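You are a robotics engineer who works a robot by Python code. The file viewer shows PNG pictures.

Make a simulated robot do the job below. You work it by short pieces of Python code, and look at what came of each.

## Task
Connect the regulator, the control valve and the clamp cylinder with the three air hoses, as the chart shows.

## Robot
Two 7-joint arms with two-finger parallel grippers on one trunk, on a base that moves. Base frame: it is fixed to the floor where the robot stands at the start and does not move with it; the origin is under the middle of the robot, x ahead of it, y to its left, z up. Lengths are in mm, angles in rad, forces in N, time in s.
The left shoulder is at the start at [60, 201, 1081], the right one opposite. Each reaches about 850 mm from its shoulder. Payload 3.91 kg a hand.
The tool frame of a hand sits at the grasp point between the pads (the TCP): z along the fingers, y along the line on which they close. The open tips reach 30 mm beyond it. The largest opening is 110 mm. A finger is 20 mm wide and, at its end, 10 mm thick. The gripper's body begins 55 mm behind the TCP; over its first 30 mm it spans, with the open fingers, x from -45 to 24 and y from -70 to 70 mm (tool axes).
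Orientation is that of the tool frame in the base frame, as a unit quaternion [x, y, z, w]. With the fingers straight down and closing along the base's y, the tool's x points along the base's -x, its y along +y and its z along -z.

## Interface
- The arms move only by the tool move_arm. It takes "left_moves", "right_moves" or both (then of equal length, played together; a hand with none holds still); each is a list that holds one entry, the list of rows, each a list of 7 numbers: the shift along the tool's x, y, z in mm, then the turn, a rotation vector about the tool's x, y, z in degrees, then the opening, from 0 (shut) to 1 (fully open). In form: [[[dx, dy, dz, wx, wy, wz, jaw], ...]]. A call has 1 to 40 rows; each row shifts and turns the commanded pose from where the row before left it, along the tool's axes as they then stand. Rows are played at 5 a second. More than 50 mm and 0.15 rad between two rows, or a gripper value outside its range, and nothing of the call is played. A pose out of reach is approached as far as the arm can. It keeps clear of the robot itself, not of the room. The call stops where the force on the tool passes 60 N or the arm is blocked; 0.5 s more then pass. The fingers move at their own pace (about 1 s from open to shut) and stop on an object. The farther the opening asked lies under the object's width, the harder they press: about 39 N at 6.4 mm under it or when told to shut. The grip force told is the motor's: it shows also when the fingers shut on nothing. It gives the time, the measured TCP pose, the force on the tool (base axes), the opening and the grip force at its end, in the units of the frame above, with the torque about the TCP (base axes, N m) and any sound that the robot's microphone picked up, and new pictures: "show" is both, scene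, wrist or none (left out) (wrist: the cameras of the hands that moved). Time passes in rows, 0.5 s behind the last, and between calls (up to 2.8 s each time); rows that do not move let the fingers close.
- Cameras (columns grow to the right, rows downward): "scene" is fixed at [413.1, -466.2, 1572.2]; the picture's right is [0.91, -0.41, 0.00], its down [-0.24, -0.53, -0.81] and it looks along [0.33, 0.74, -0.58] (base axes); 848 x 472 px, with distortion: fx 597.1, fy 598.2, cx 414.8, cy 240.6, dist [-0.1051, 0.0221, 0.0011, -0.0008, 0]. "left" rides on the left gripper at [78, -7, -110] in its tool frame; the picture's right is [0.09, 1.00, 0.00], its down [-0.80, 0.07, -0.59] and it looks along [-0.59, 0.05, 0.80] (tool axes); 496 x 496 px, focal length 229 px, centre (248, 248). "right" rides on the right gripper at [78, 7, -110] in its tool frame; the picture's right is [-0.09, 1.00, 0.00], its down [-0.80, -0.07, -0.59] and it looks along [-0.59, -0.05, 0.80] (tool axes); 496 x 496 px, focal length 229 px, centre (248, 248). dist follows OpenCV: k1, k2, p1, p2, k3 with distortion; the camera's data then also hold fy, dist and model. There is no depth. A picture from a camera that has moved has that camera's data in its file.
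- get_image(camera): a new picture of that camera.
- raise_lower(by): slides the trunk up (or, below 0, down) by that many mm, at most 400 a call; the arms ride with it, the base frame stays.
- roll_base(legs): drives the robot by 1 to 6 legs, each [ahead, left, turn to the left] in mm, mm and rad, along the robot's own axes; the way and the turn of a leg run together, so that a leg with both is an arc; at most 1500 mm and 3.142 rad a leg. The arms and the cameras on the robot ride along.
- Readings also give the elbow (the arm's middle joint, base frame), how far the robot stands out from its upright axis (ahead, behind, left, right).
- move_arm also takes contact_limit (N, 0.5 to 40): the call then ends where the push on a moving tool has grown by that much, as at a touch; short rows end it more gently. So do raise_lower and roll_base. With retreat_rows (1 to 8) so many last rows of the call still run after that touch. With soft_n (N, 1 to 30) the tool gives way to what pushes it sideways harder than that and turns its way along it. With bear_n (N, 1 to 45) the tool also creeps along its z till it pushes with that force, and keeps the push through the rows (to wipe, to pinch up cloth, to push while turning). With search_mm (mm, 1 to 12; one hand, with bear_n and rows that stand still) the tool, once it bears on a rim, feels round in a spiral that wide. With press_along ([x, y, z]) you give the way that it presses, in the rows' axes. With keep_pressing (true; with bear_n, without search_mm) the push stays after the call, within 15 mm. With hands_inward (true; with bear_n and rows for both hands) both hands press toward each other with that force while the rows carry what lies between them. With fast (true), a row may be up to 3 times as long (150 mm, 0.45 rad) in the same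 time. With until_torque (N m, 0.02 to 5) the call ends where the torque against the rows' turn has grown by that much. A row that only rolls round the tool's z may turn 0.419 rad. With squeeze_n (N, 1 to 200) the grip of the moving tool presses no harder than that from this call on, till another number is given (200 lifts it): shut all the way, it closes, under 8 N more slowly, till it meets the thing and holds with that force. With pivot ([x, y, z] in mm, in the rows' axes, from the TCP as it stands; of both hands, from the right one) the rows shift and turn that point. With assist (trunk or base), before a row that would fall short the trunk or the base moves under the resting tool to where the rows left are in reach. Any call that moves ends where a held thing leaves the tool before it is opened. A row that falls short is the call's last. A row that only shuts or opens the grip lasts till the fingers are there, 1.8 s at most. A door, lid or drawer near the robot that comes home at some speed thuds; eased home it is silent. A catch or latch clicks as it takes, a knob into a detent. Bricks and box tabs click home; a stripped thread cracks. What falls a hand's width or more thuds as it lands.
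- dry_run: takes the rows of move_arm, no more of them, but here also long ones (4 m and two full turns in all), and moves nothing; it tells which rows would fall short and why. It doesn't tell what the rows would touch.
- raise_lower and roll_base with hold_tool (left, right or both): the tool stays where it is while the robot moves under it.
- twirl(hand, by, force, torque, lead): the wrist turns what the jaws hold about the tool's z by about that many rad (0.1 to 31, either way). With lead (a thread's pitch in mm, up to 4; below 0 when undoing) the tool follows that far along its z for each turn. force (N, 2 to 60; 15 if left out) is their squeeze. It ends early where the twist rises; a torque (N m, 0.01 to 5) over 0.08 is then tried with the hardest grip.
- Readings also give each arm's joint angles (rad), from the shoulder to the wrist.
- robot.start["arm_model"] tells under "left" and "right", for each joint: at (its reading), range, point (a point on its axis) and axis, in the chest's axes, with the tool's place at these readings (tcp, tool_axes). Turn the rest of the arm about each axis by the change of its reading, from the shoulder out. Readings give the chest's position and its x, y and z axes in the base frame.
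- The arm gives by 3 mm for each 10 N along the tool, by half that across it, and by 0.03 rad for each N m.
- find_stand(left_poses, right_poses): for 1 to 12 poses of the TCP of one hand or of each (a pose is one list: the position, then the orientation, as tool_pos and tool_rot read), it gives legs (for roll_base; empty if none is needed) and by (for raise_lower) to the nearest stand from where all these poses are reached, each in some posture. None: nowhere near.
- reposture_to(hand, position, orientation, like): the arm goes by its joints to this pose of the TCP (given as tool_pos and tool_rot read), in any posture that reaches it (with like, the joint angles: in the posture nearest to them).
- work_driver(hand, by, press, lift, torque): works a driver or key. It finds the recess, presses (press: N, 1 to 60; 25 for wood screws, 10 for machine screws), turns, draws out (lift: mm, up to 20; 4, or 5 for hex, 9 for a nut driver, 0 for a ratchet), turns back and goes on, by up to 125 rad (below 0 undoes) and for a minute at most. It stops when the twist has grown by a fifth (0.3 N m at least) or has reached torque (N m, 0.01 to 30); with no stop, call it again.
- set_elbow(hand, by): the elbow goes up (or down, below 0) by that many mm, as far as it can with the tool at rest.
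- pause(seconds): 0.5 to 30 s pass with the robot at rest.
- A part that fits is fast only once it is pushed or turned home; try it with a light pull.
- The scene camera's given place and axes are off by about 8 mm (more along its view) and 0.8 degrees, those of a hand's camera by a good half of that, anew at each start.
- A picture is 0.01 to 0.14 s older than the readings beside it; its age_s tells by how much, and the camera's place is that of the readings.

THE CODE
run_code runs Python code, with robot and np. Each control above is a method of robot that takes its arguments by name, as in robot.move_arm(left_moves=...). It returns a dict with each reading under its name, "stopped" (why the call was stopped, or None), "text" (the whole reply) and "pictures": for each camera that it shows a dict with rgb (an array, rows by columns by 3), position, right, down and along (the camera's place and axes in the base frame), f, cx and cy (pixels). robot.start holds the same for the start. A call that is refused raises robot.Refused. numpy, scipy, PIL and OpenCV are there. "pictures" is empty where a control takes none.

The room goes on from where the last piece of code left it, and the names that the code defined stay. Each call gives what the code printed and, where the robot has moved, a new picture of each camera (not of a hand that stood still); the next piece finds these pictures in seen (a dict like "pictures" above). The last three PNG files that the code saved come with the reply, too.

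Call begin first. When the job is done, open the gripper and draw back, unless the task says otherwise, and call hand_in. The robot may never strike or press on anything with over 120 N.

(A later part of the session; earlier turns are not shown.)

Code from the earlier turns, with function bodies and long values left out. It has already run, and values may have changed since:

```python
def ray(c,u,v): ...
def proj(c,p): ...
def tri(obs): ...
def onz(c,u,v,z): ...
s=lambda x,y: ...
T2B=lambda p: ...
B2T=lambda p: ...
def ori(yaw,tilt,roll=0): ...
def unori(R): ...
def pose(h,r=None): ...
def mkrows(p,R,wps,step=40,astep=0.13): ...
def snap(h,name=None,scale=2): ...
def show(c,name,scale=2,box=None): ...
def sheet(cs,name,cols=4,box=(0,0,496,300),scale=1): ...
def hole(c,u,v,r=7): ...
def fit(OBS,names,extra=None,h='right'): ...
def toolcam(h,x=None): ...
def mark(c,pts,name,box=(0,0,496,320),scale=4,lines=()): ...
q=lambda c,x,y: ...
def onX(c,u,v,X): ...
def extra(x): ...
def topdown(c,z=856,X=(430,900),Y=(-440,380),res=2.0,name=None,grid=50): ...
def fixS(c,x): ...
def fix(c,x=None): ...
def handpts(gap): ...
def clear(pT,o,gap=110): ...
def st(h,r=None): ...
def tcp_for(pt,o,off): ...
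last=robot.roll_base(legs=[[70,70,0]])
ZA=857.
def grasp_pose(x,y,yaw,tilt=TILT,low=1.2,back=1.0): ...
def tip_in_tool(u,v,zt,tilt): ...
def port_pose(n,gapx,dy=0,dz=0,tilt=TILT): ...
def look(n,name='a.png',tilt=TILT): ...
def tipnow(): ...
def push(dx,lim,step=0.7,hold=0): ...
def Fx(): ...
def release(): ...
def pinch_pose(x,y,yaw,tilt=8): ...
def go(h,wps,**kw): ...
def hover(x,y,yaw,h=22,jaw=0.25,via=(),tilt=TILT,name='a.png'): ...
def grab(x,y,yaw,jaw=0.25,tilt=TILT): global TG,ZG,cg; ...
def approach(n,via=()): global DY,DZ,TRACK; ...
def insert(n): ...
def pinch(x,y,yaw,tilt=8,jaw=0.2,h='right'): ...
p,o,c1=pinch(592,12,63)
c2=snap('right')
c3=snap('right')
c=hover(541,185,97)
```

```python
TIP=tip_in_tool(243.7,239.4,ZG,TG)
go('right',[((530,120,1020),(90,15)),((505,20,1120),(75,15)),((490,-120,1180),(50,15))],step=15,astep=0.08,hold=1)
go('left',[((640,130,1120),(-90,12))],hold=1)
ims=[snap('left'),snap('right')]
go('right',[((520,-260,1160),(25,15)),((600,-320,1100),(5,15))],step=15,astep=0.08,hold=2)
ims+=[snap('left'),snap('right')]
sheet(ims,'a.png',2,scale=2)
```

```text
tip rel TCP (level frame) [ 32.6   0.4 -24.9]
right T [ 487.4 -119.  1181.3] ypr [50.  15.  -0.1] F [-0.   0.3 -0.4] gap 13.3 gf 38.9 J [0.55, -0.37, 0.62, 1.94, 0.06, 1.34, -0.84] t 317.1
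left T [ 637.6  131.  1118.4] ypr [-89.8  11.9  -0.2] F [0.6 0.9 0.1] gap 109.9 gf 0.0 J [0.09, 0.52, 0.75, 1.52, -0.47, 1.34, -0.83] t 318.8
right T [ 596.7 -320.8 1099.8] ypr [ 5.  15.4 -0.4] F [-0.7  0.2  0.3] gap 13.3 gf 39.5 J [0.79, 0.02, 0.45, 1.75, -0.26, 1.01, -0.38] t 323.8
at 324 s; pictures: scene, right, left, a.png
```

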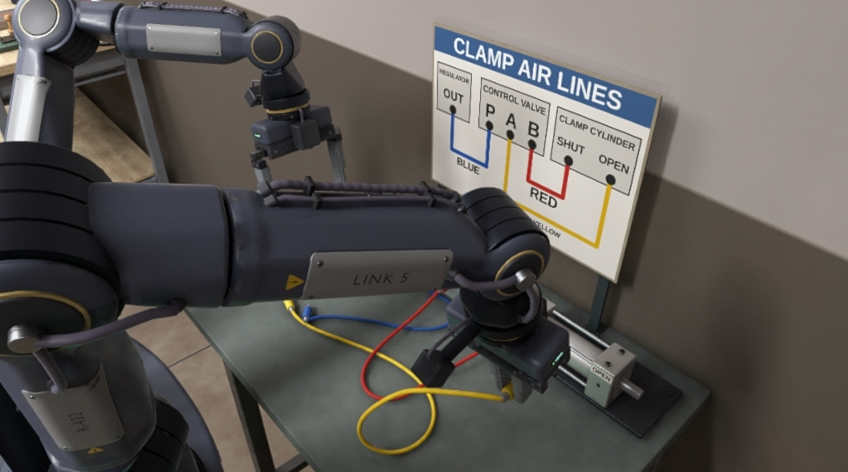

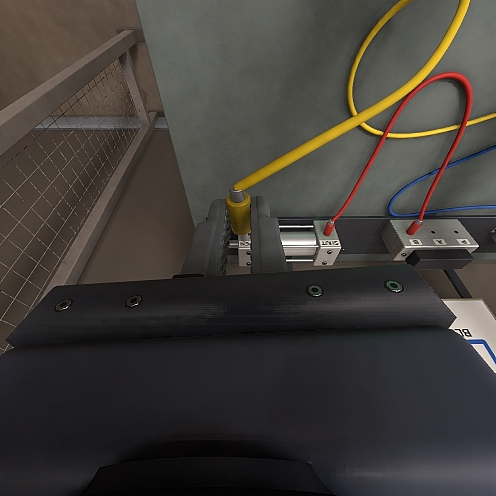

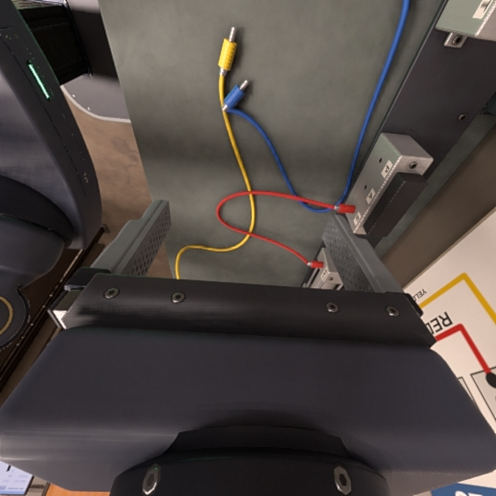

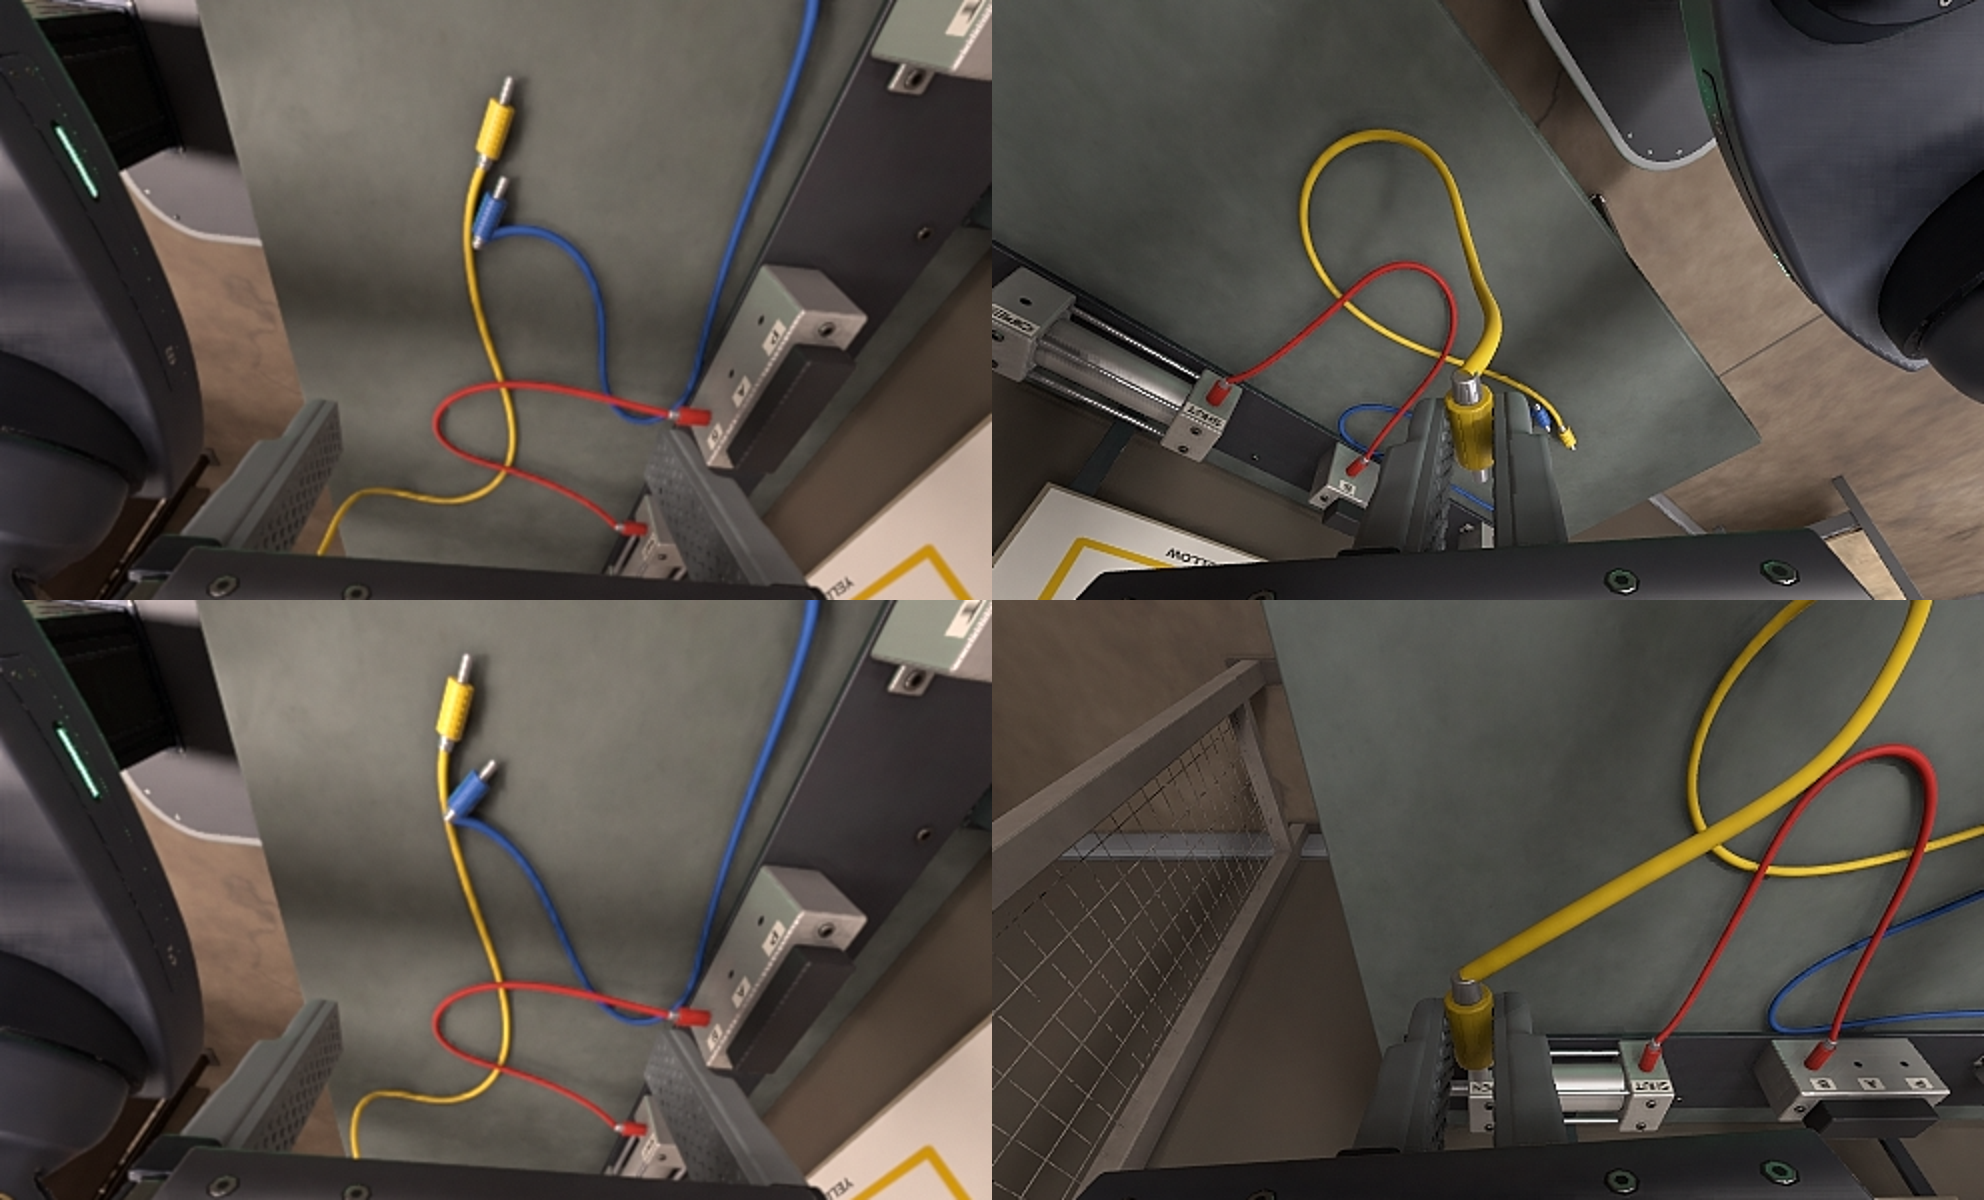

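```python
go('right',[((540,-310,1230),(10,15)),((520,-310,1290),(10,15))],step=15,astep=0.08,hold=3)
ims=[snap('left'),snap('right')]
s1=snap('scene')
sheet(ims,'a.png',2,scale=2);print(B2T(last['right_elbow']))
```

```text
right T [ 519.6 -310.1 1290.6] ypr [ 9.9 15.   0.1] F [-0.1  0.2 -0.1] gap 13.3 gf 39.1 J [0.8, -0.23, 0.44, 1.37, -0.09, 1.63, -0.58] t 327.5
[ 192.7 -193.1 1403.7]
at 328 s; pictures: scene, right, a.png
```

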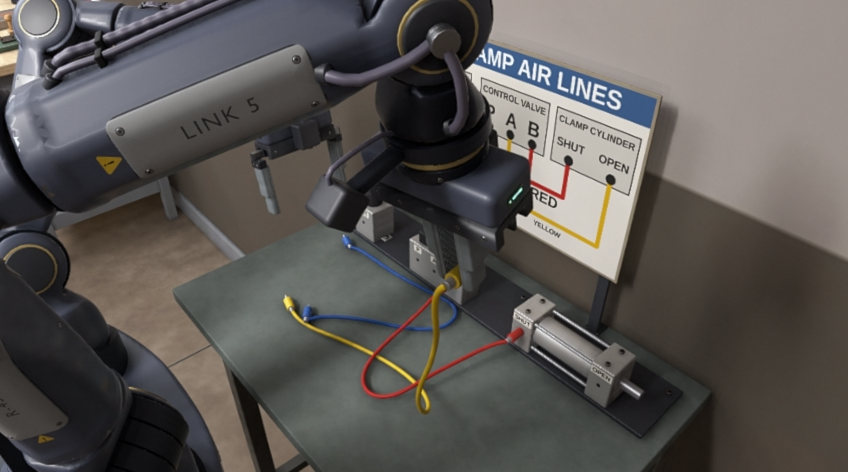

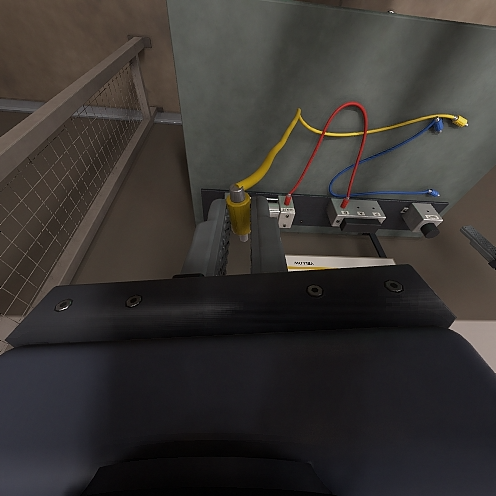

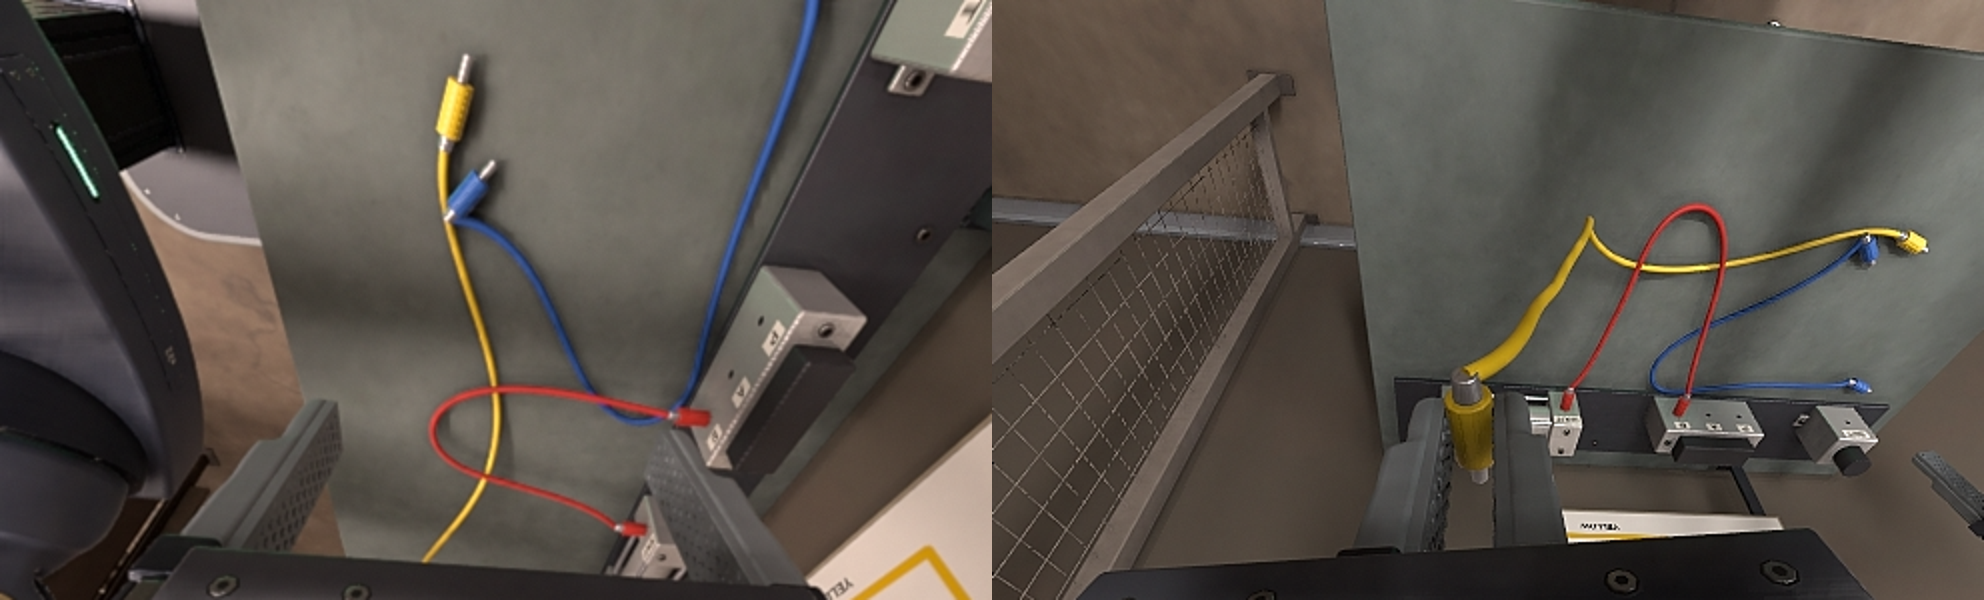

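```python
c=ims[1]
print(B2T(onz(fix(c),140,42,0)),B2T(onz(fix(c),154,110,0)))
print(B2T(onz(fix(c),167,0,850)),B2T(onz(fix(c),193,225,850)))
print(B2T(last['right_elbow']),last['stands out'])
```

```text
[ 698.3 -734.2    0. ] [ 978.6 -735.2    0. ]
[ 473.6 -420.6  850. ] [ 975.2 -427.7  850. ]
[ 192.7 -193.1 1403.7] [522.0, 287.0, 396.0, 445.0]
at 328 s; pictures: none, as the robot has not moved
```

```python
go('left',[((620,-20,1120),(-90,20))],hold=0,quiet=True)
go('right',[((470,-400,1290),(0,15)),((480,-440,1220),(0,15)),((560,-440,1120),(0,15))],step=15,astep=0.08,hold=2)
ims=[snap('left'),snap('right')]
go('right',[((650,-400,1030),(0,15)),((720,-330,965),(0,15))],step=12,astep=0.08,hold=2)
ims+=[snap('left'),snap('right')]
sheet(ims,'a.png',2,scale=2)
```

```text
right T [ 557.8 -441.2 1119.1] ypr [ 0.2 15.3 -0.1] F [-1.2  0.6  0.3] gap 13.3 gf 38.8 J [0.82, 0.05, 0.15, 1.54, -0.11, 1.13, -0.7] t 333.8
right T [ 719.7 -330.3  966.3] ypr [-0.3 15.1  0. ] F [-0.7  0.6  0.5] gap 13.3 gf 39.4 J [0.5, 0.52, 0.2, 1.53, -0.48, 0.78, -0.09] t 339.1
at 339 s; pictures: scene, right, left, a.png
```

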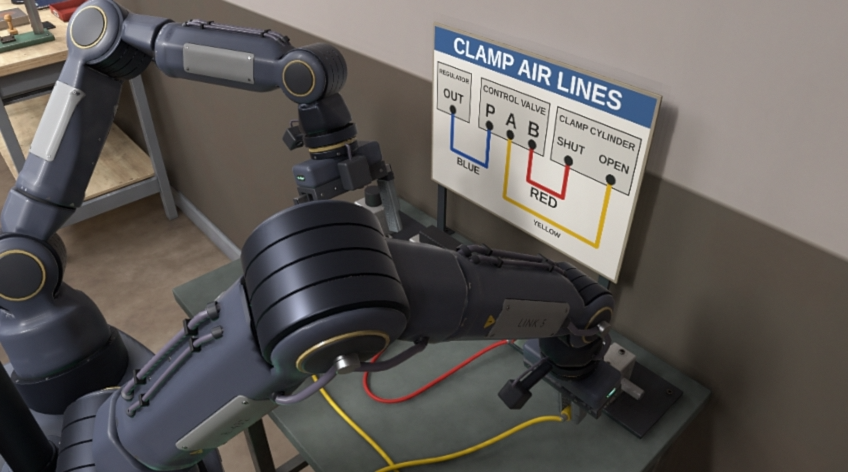

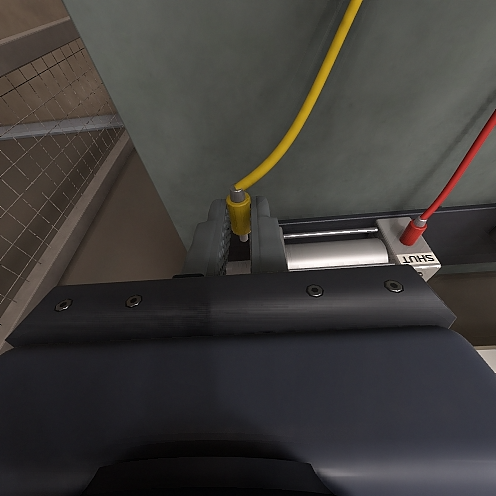

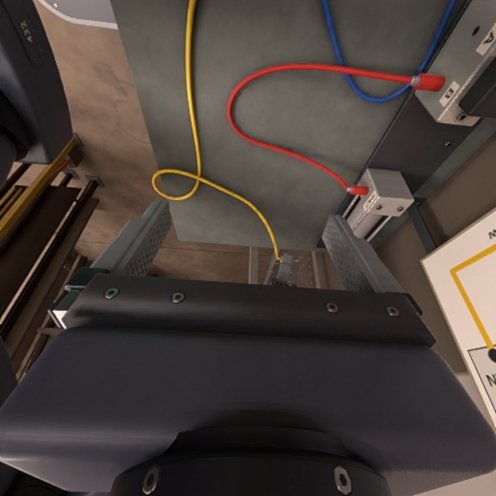

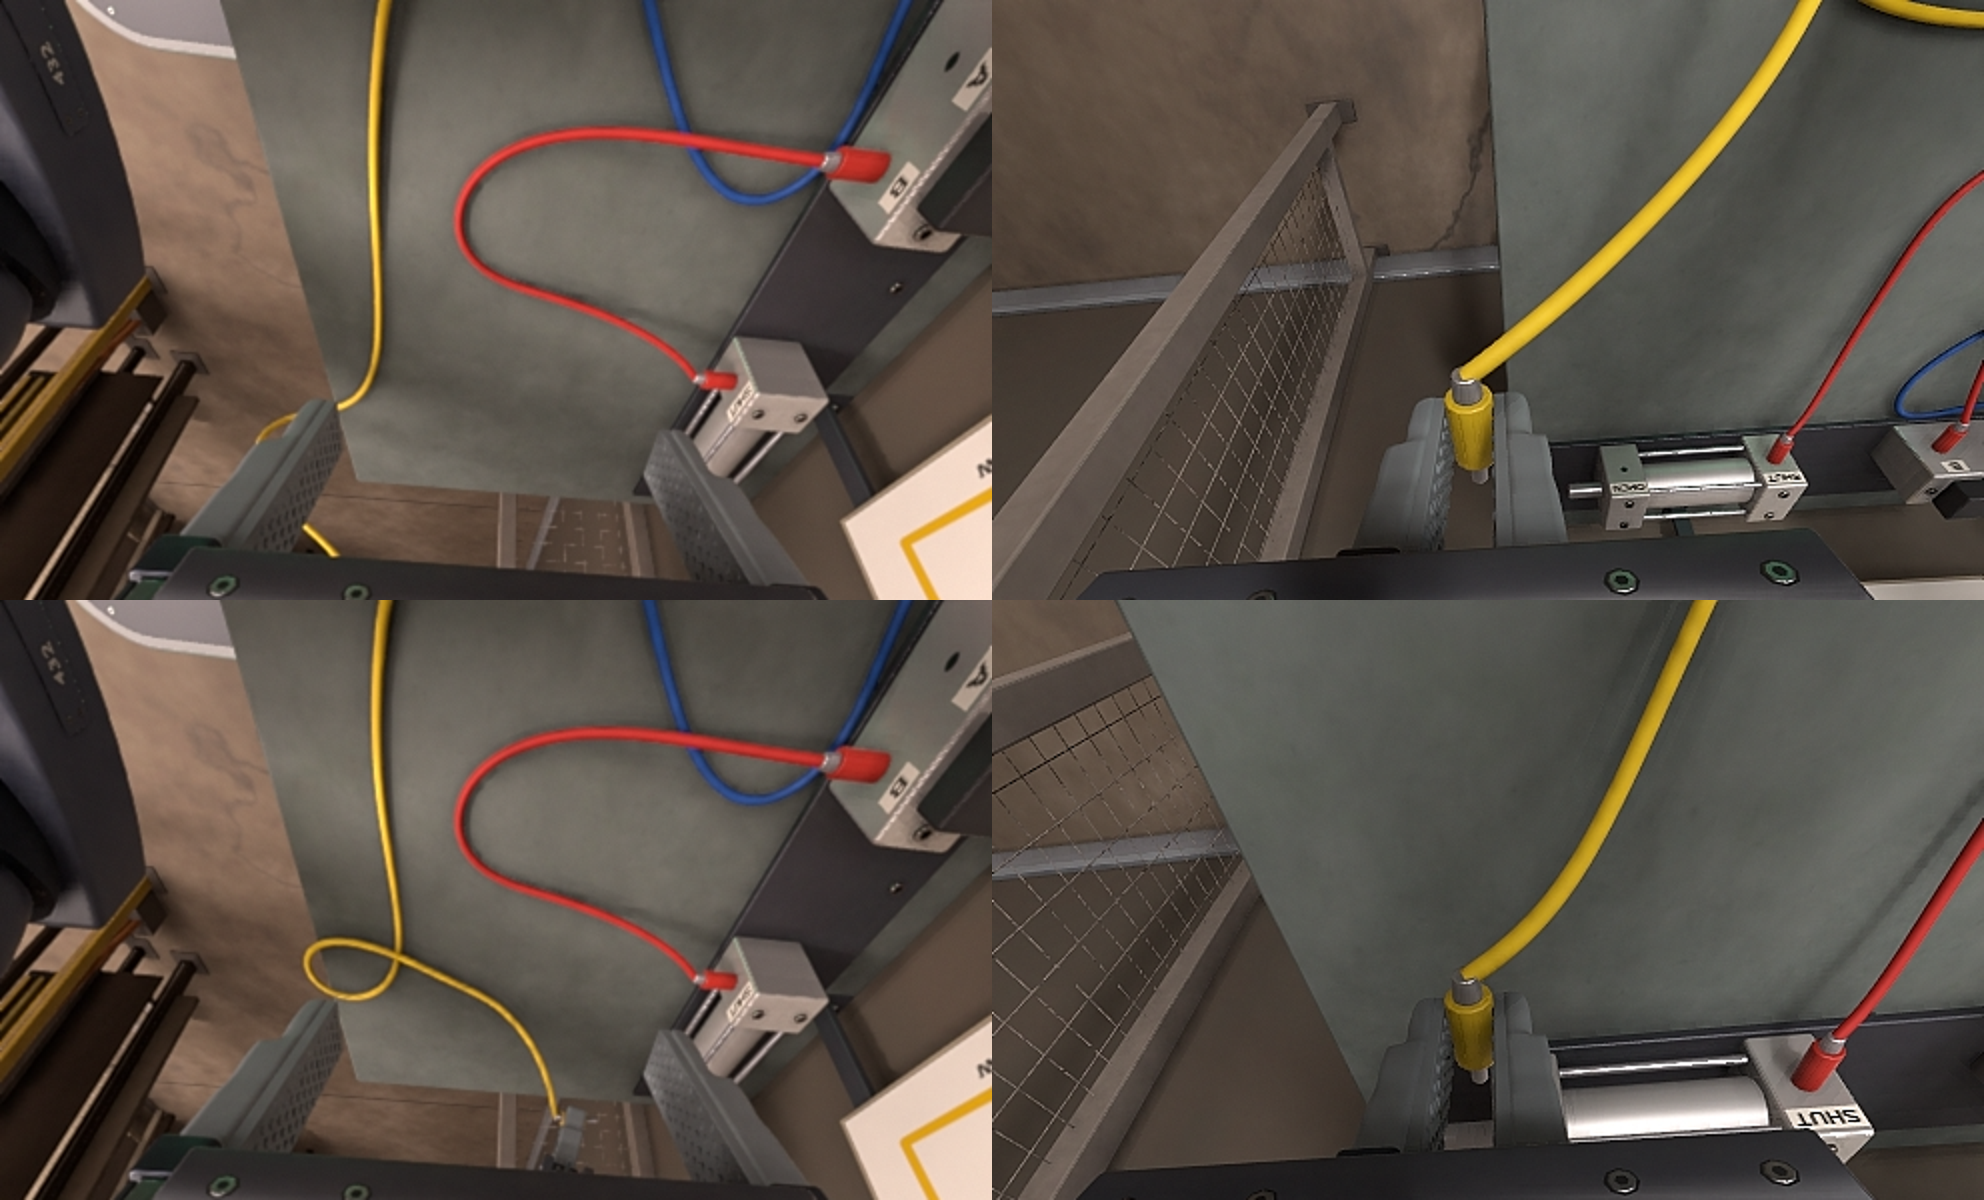

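```python
approach('OPEN')
```

```text
clear (np.float64(38.2), 'open', np.float64(3.0))
right T [ 783.8 -308.7  920.5] ypr [ 0.1 14.8  0.2] F [-0.8  0.2  0.2] gap 13.3 gf 39.0 J [0.41, 0.75, 0.17, 1.32, -0.52, 0.78, -0.03] t 343.4
pred px 244.2 248.2 found 242.3 248.7 area 46 hole-tip (cmd pose) [12.1 -2.1 -1. ] hole [ 827.2 -310.9  893.8] meas-cmd [1.2 0.6 0.7]
right T [ 785.8 -309.8  919.6] ypr [ 0.1 14.8  0.2] F [-0.  -0.1  0.2] gap 13.3 gf 39.0 J [0.41, 0.76, 0.17, 1.3, -0.52, 0.79, -0.04] t 345.5
pred px 246.2 246.0 found 244.8 246.8 area 47 hole-tip (cmd pose) [ 9.1  0.  -0.3] hole [ 827.2 -310.9  893.9] meas-cmd [0.2 1.6 0.4]
DY,DZ -2.1340252449332753 -0.7015001550179022
at 346 s; pictures: scene, right, b.png, a.png
```

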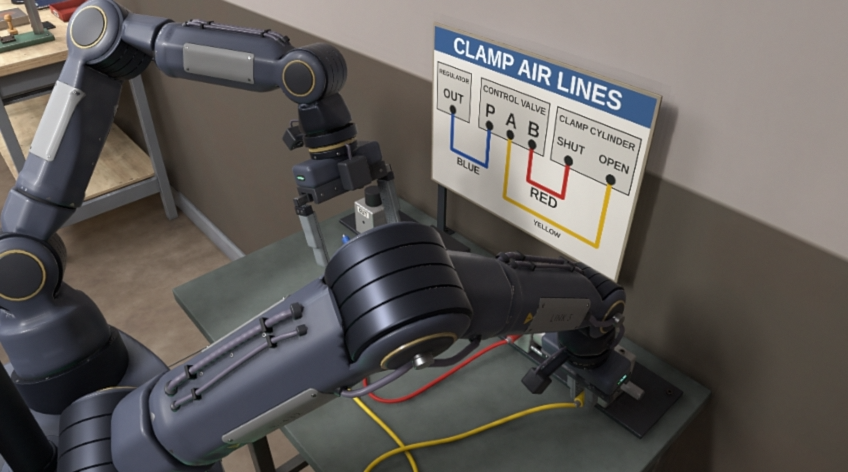

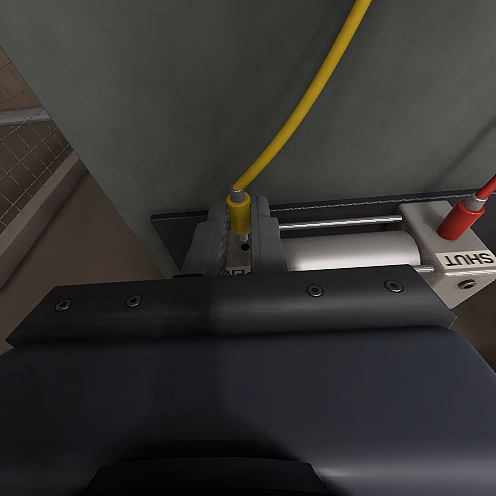

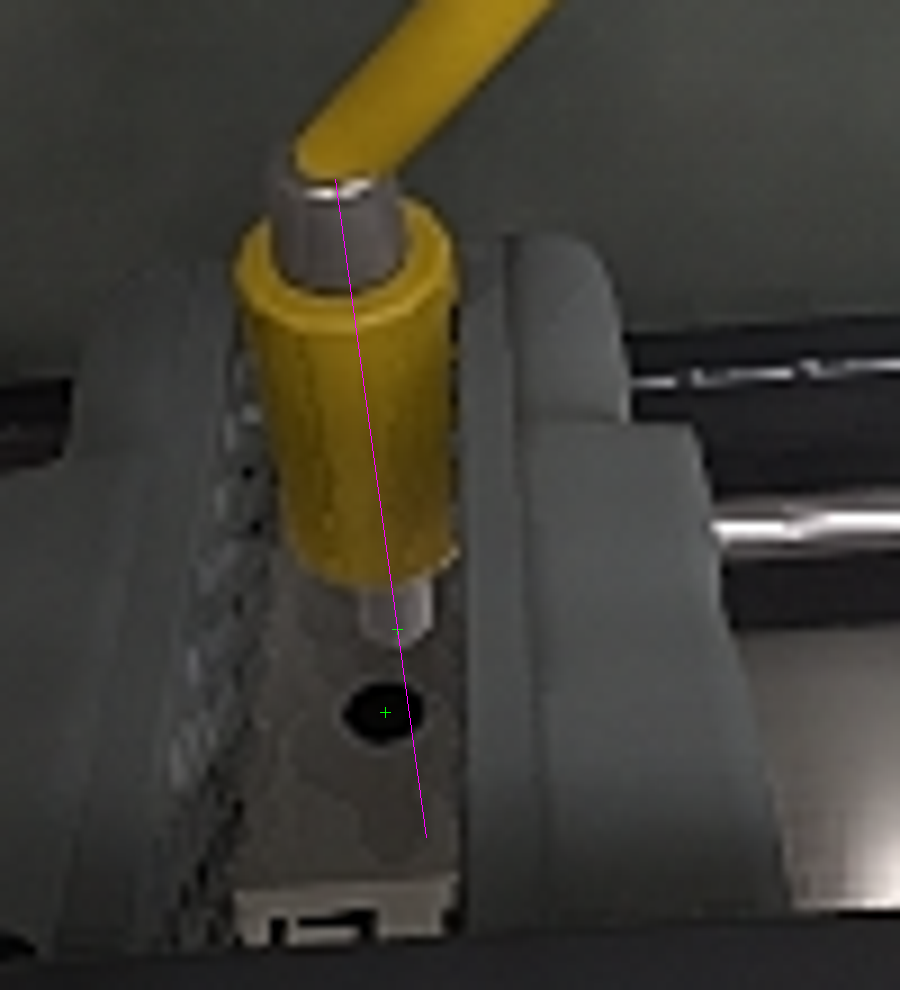

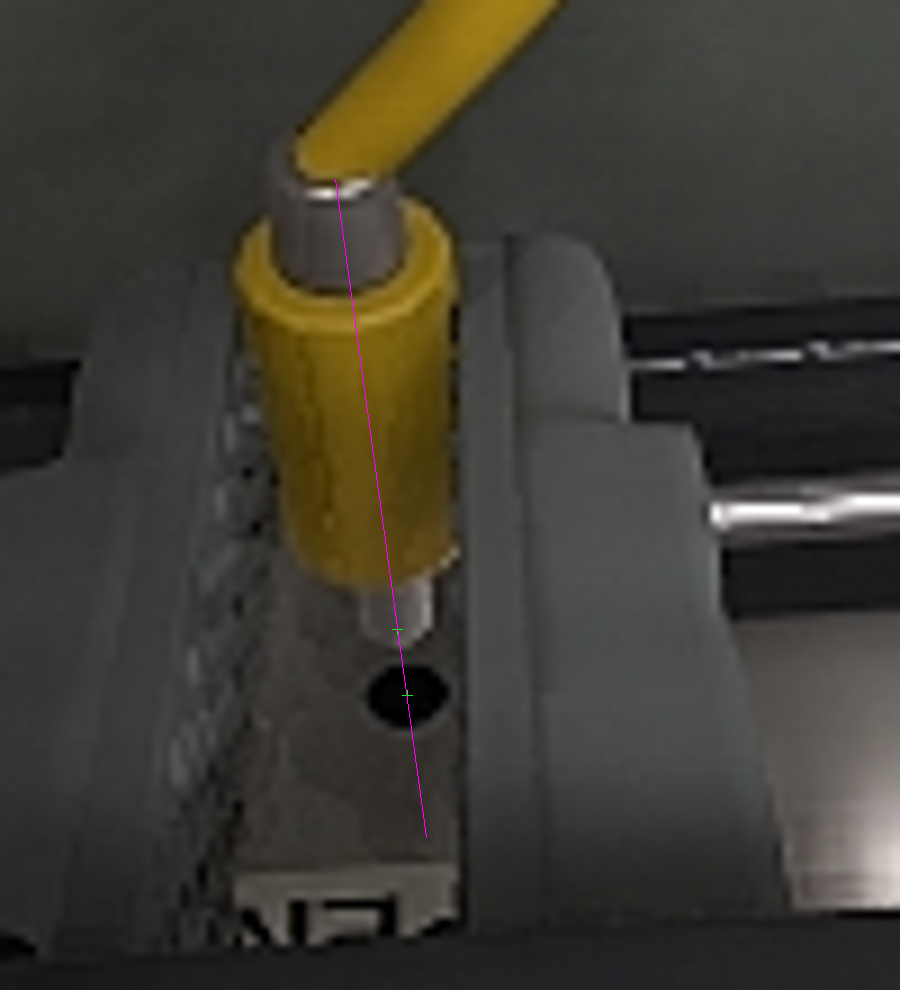

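```python
DZ=-0.3
ok=insert('OPEN')
if ok:
    release();TRACK=True
    c=snap('right');show(c,'a.png',5,(170,130,370,280))
    go('left',[((620,330,1100),(-50,15),1.0)],quiet=True)
    go('right',[((720,-250,1040),(0,5),1.0),((600,-50,1100),(0,-5),1.0)],hold=3)
    c=snap('right');topdown(c,z=ZA,X=(400,870),name='b.png')
```

```text
right T [ 802.5 -310.3  918.6] ypr [-0.  14.7  0.2] F [-1.   0.4 -0.1] gap 13.3 gf 39.3 J [0.4, 0.8, 0.18, 1.21, -0.51, 0.83, -0.05] t 351.0
   >> stopped in row 16 (right hand): the force on the tool changed by as much as was asked; the commanded pose now lies on the row's line, as far along as the tool got
   tip [ 835.  -309.8  893.5]
right T [ 802.6 -310.3  918.8] ypr [-0.3 14.4  0. ] F [-7.  -0.9  2.2] gap 13.3 gf 38.8 J [0.39, 0.81, 0.17, 1.2, -0.51, 0.84, -0.05] t 352.3
   tip [ 835.  -310.   893.6] [-0.04, 0.13, 0.01]
right T [ 803.  -311.4  920.5] ypr [-0.1 14.1  0.3] F [-11.3  -0.3   3.8] gap 13.3 gf 38.5 J [0.39, 0.82, 0.18, 1.19, -0.51, 0.85, -0.05] t 353.7
   tip [ 835.2 -311.   895.1] [-0.06, 0.18, 0.0]
right T [ 807.3 -310.7  919.9] ypr [-0.  14.3  0.1] F [-10.1   1.5   3.8] gap 13.3 gf 38.4 J [0.39, 0.82, 0.18, 1.18, -0.51, 0.86, -0.06] t 355.1
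   >> heard: snap
   tip [ 839.6 -310.3  894.6] [-0.07, 0.12, -0.03]
right T [ 808.6 -310.   920.6] ypr [-0.  14.1  0.3] F [-15.9   1.1   3.2] gap 13.3 gf 38.8 J [0.39, 0.83, 0.18, 1.16, -0.5, 0.87, -0.06] t 356.5
   tip [ 840.9 -309.5  895.2] [-0.04, 0.26, 0.03]
snapped True
right T [ 808.5 -309.9  920.5] ypr [-0.  14.3  0.1] F [-9.8  0.3  1.5] gap 13.3 gf 39.1 J [0.39, 0.83, 0.17, 1.17, -0.5, 0.86, -0.06] t 357.9
   tip [ 840.9 -309.5  895.2] [-0.05, 0.18, 0.01]
right T [ 808.4 -309.9  920.3] ypr [-0.  14.8  0.2] F [-5.4  0.2  0.7] gap 13.3 gf 38.6 J [0.39, 0.82, 0.18, 1.18, -0.5, 0.85, -0.06] t 359.3
   tip [ 841.  -309.4  895.3] [-0.01, 0.09, 0.01]
right T [ 808.3 -310.   920.2] ypr [-0.1 14.8  0.2] F [-0.9  0.1 -0.2] gap 13.3 gf 38.7 J [0.39, 0.82, 0.18, 1.18, -0.5, 0.84, -0.06] t 360.7
   tip [ 840.8 -309.6  895.2] [0.01, 0.03, 0.03]
right T [ 807.9 -311.4  919.7] ypr [-0.1 15.1  0. ] F [ 6.  -1.1 -0.4] gap 13.3 gf 38.8 J [0.39, 0.81, 0.17, 1.2, -0.51, 0.83, -0.05] t 362.1
   tip [ 840.6 -311.1  894.9] [-0.02, -0.06, 0.01]
holds True
right T [ 808.4 -309.8  921. ] ypr [-0.1 14.9  0.3] F [-0.  -0.4  0.9] gap 27.3 gf 0.1 J [0.39, 0.82, 0.18, 1.18, -0.5, 0.84, -0.06] t 364.2
right T [ 781.4 -310.9  980.1] ypr [-0.1 14.9  0.2] F [0.1 0.1 0.3] gap 27.3 gf 0.0 J [0.39, 0.66, 0.19, 1.28, -0.48, 0.91, -0.06] t 367.3
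right T [ 600.1  -48.6 1101.4] ypr [ 0.1 -4.7 -0.1] F [ 0.3 -0.3  0. ] gap 109.5 gf 0.0 J [-0.17, 0.36, 0.29, 1.65, -0.39, 1.4, 0.58] t 373.1
at 373 s; pictures: scene, right, left, a.png, b.png
```

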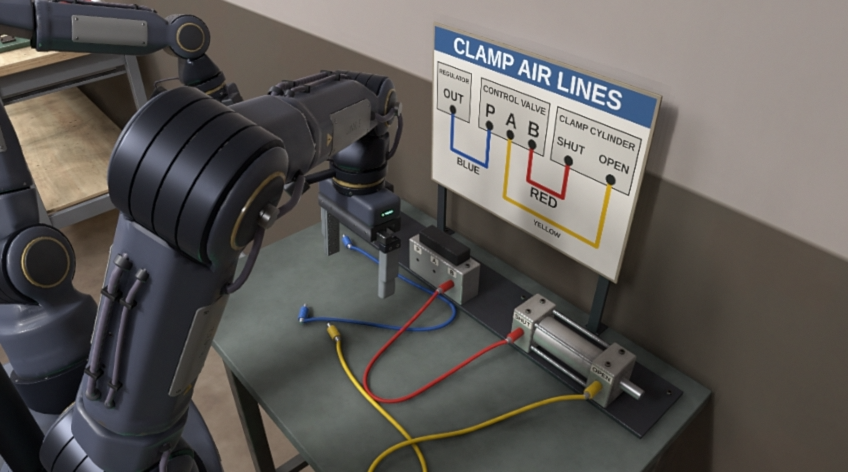

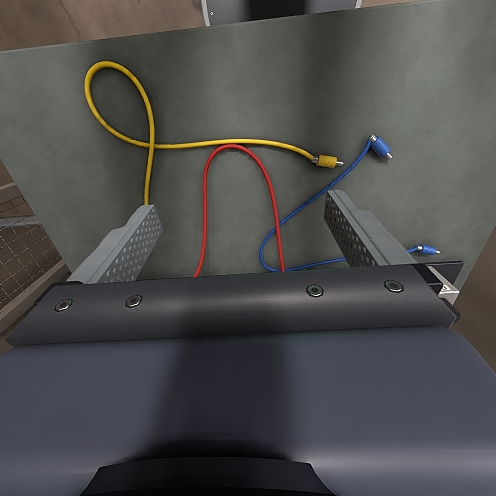

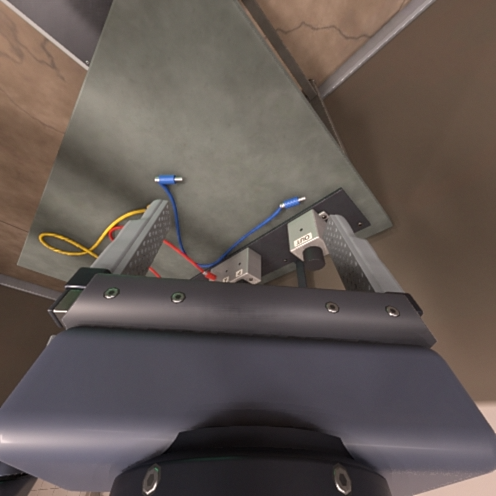

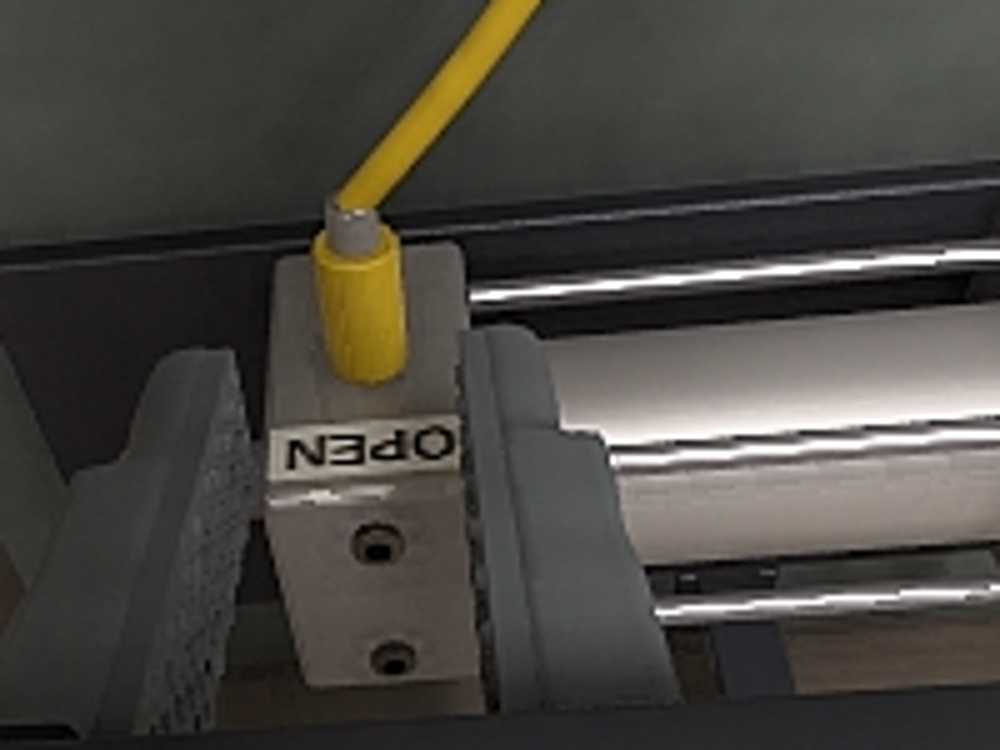

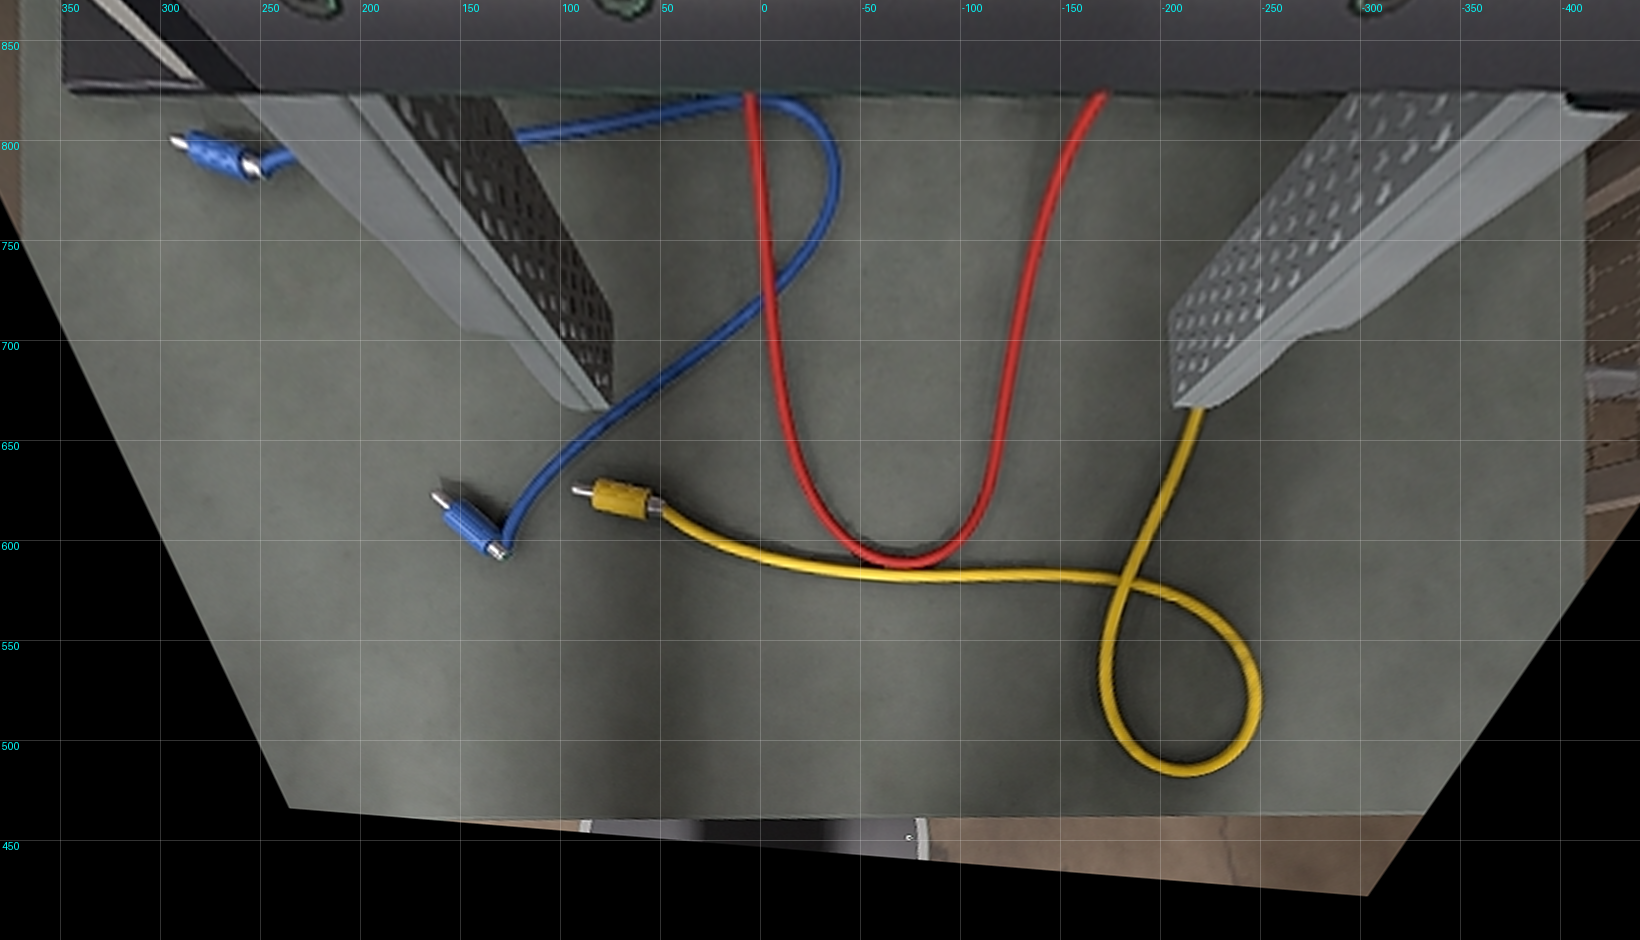

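```python
p,o=pinch_pose(486,-212,90,0)
go('right',[((520,-200,980),(90,0)),(p,o),((540,-190,1080),(90,0)),((540,-190,1080),(0,0)),((540,-190,1080),(-90,0)),((490,-150,885),(-90,0))],dry=True,step=400,astep=2)
go('right',[((520,-200,980),(90,0),0.3)],quiet=True)
p,o,c1=pinch(486,-212,90,tilt=0,jaw=0.22)
c2=snap('right')
go('left',[((640,60,1120),(-100,22))],quiet=True)
go('right',[(p+[5,5,60],o),((540,-180,1060),(90,0))],step=10,hold=2)
sheet([c1,c2,snap('left'),snap('right')],'a.png',2,scale=2)
```

```text
every row is in reach
clear (np.float64(1.7), 'shut', np.float64(269.1))
right T [ 486.6 -211.6  880.1] ypr [90.1  0.   0.2] F [-0.1 -1.   0.6] gap 23.9 gf 0.0 J [0.42, 0.34, 0.14, 2.35, -0.87, 0.51, -1.09] t 378.6
right T [ 486.7 -211.6  881.5] ypr [90.2  0.  -0.4] F [ 0.3  0.2 -0.5] gap 4.9 gf 15.8 J [0.42, 0.34, 0.14, 2.35, -0.87, 0.5, -1.09] t 381.4
right T [ 539.2 -180.8 1057.5] ypr [90.4 -0.  -0.3] F [ 1.3  0.8 -0.2] gap 4.9 gf 15.6 J [0.3, 0.04, 0.37, 2.01, -0.4, 1.14, -1.33] t 388.0
at 388 s; pictures: scene, right, left, a.png
```

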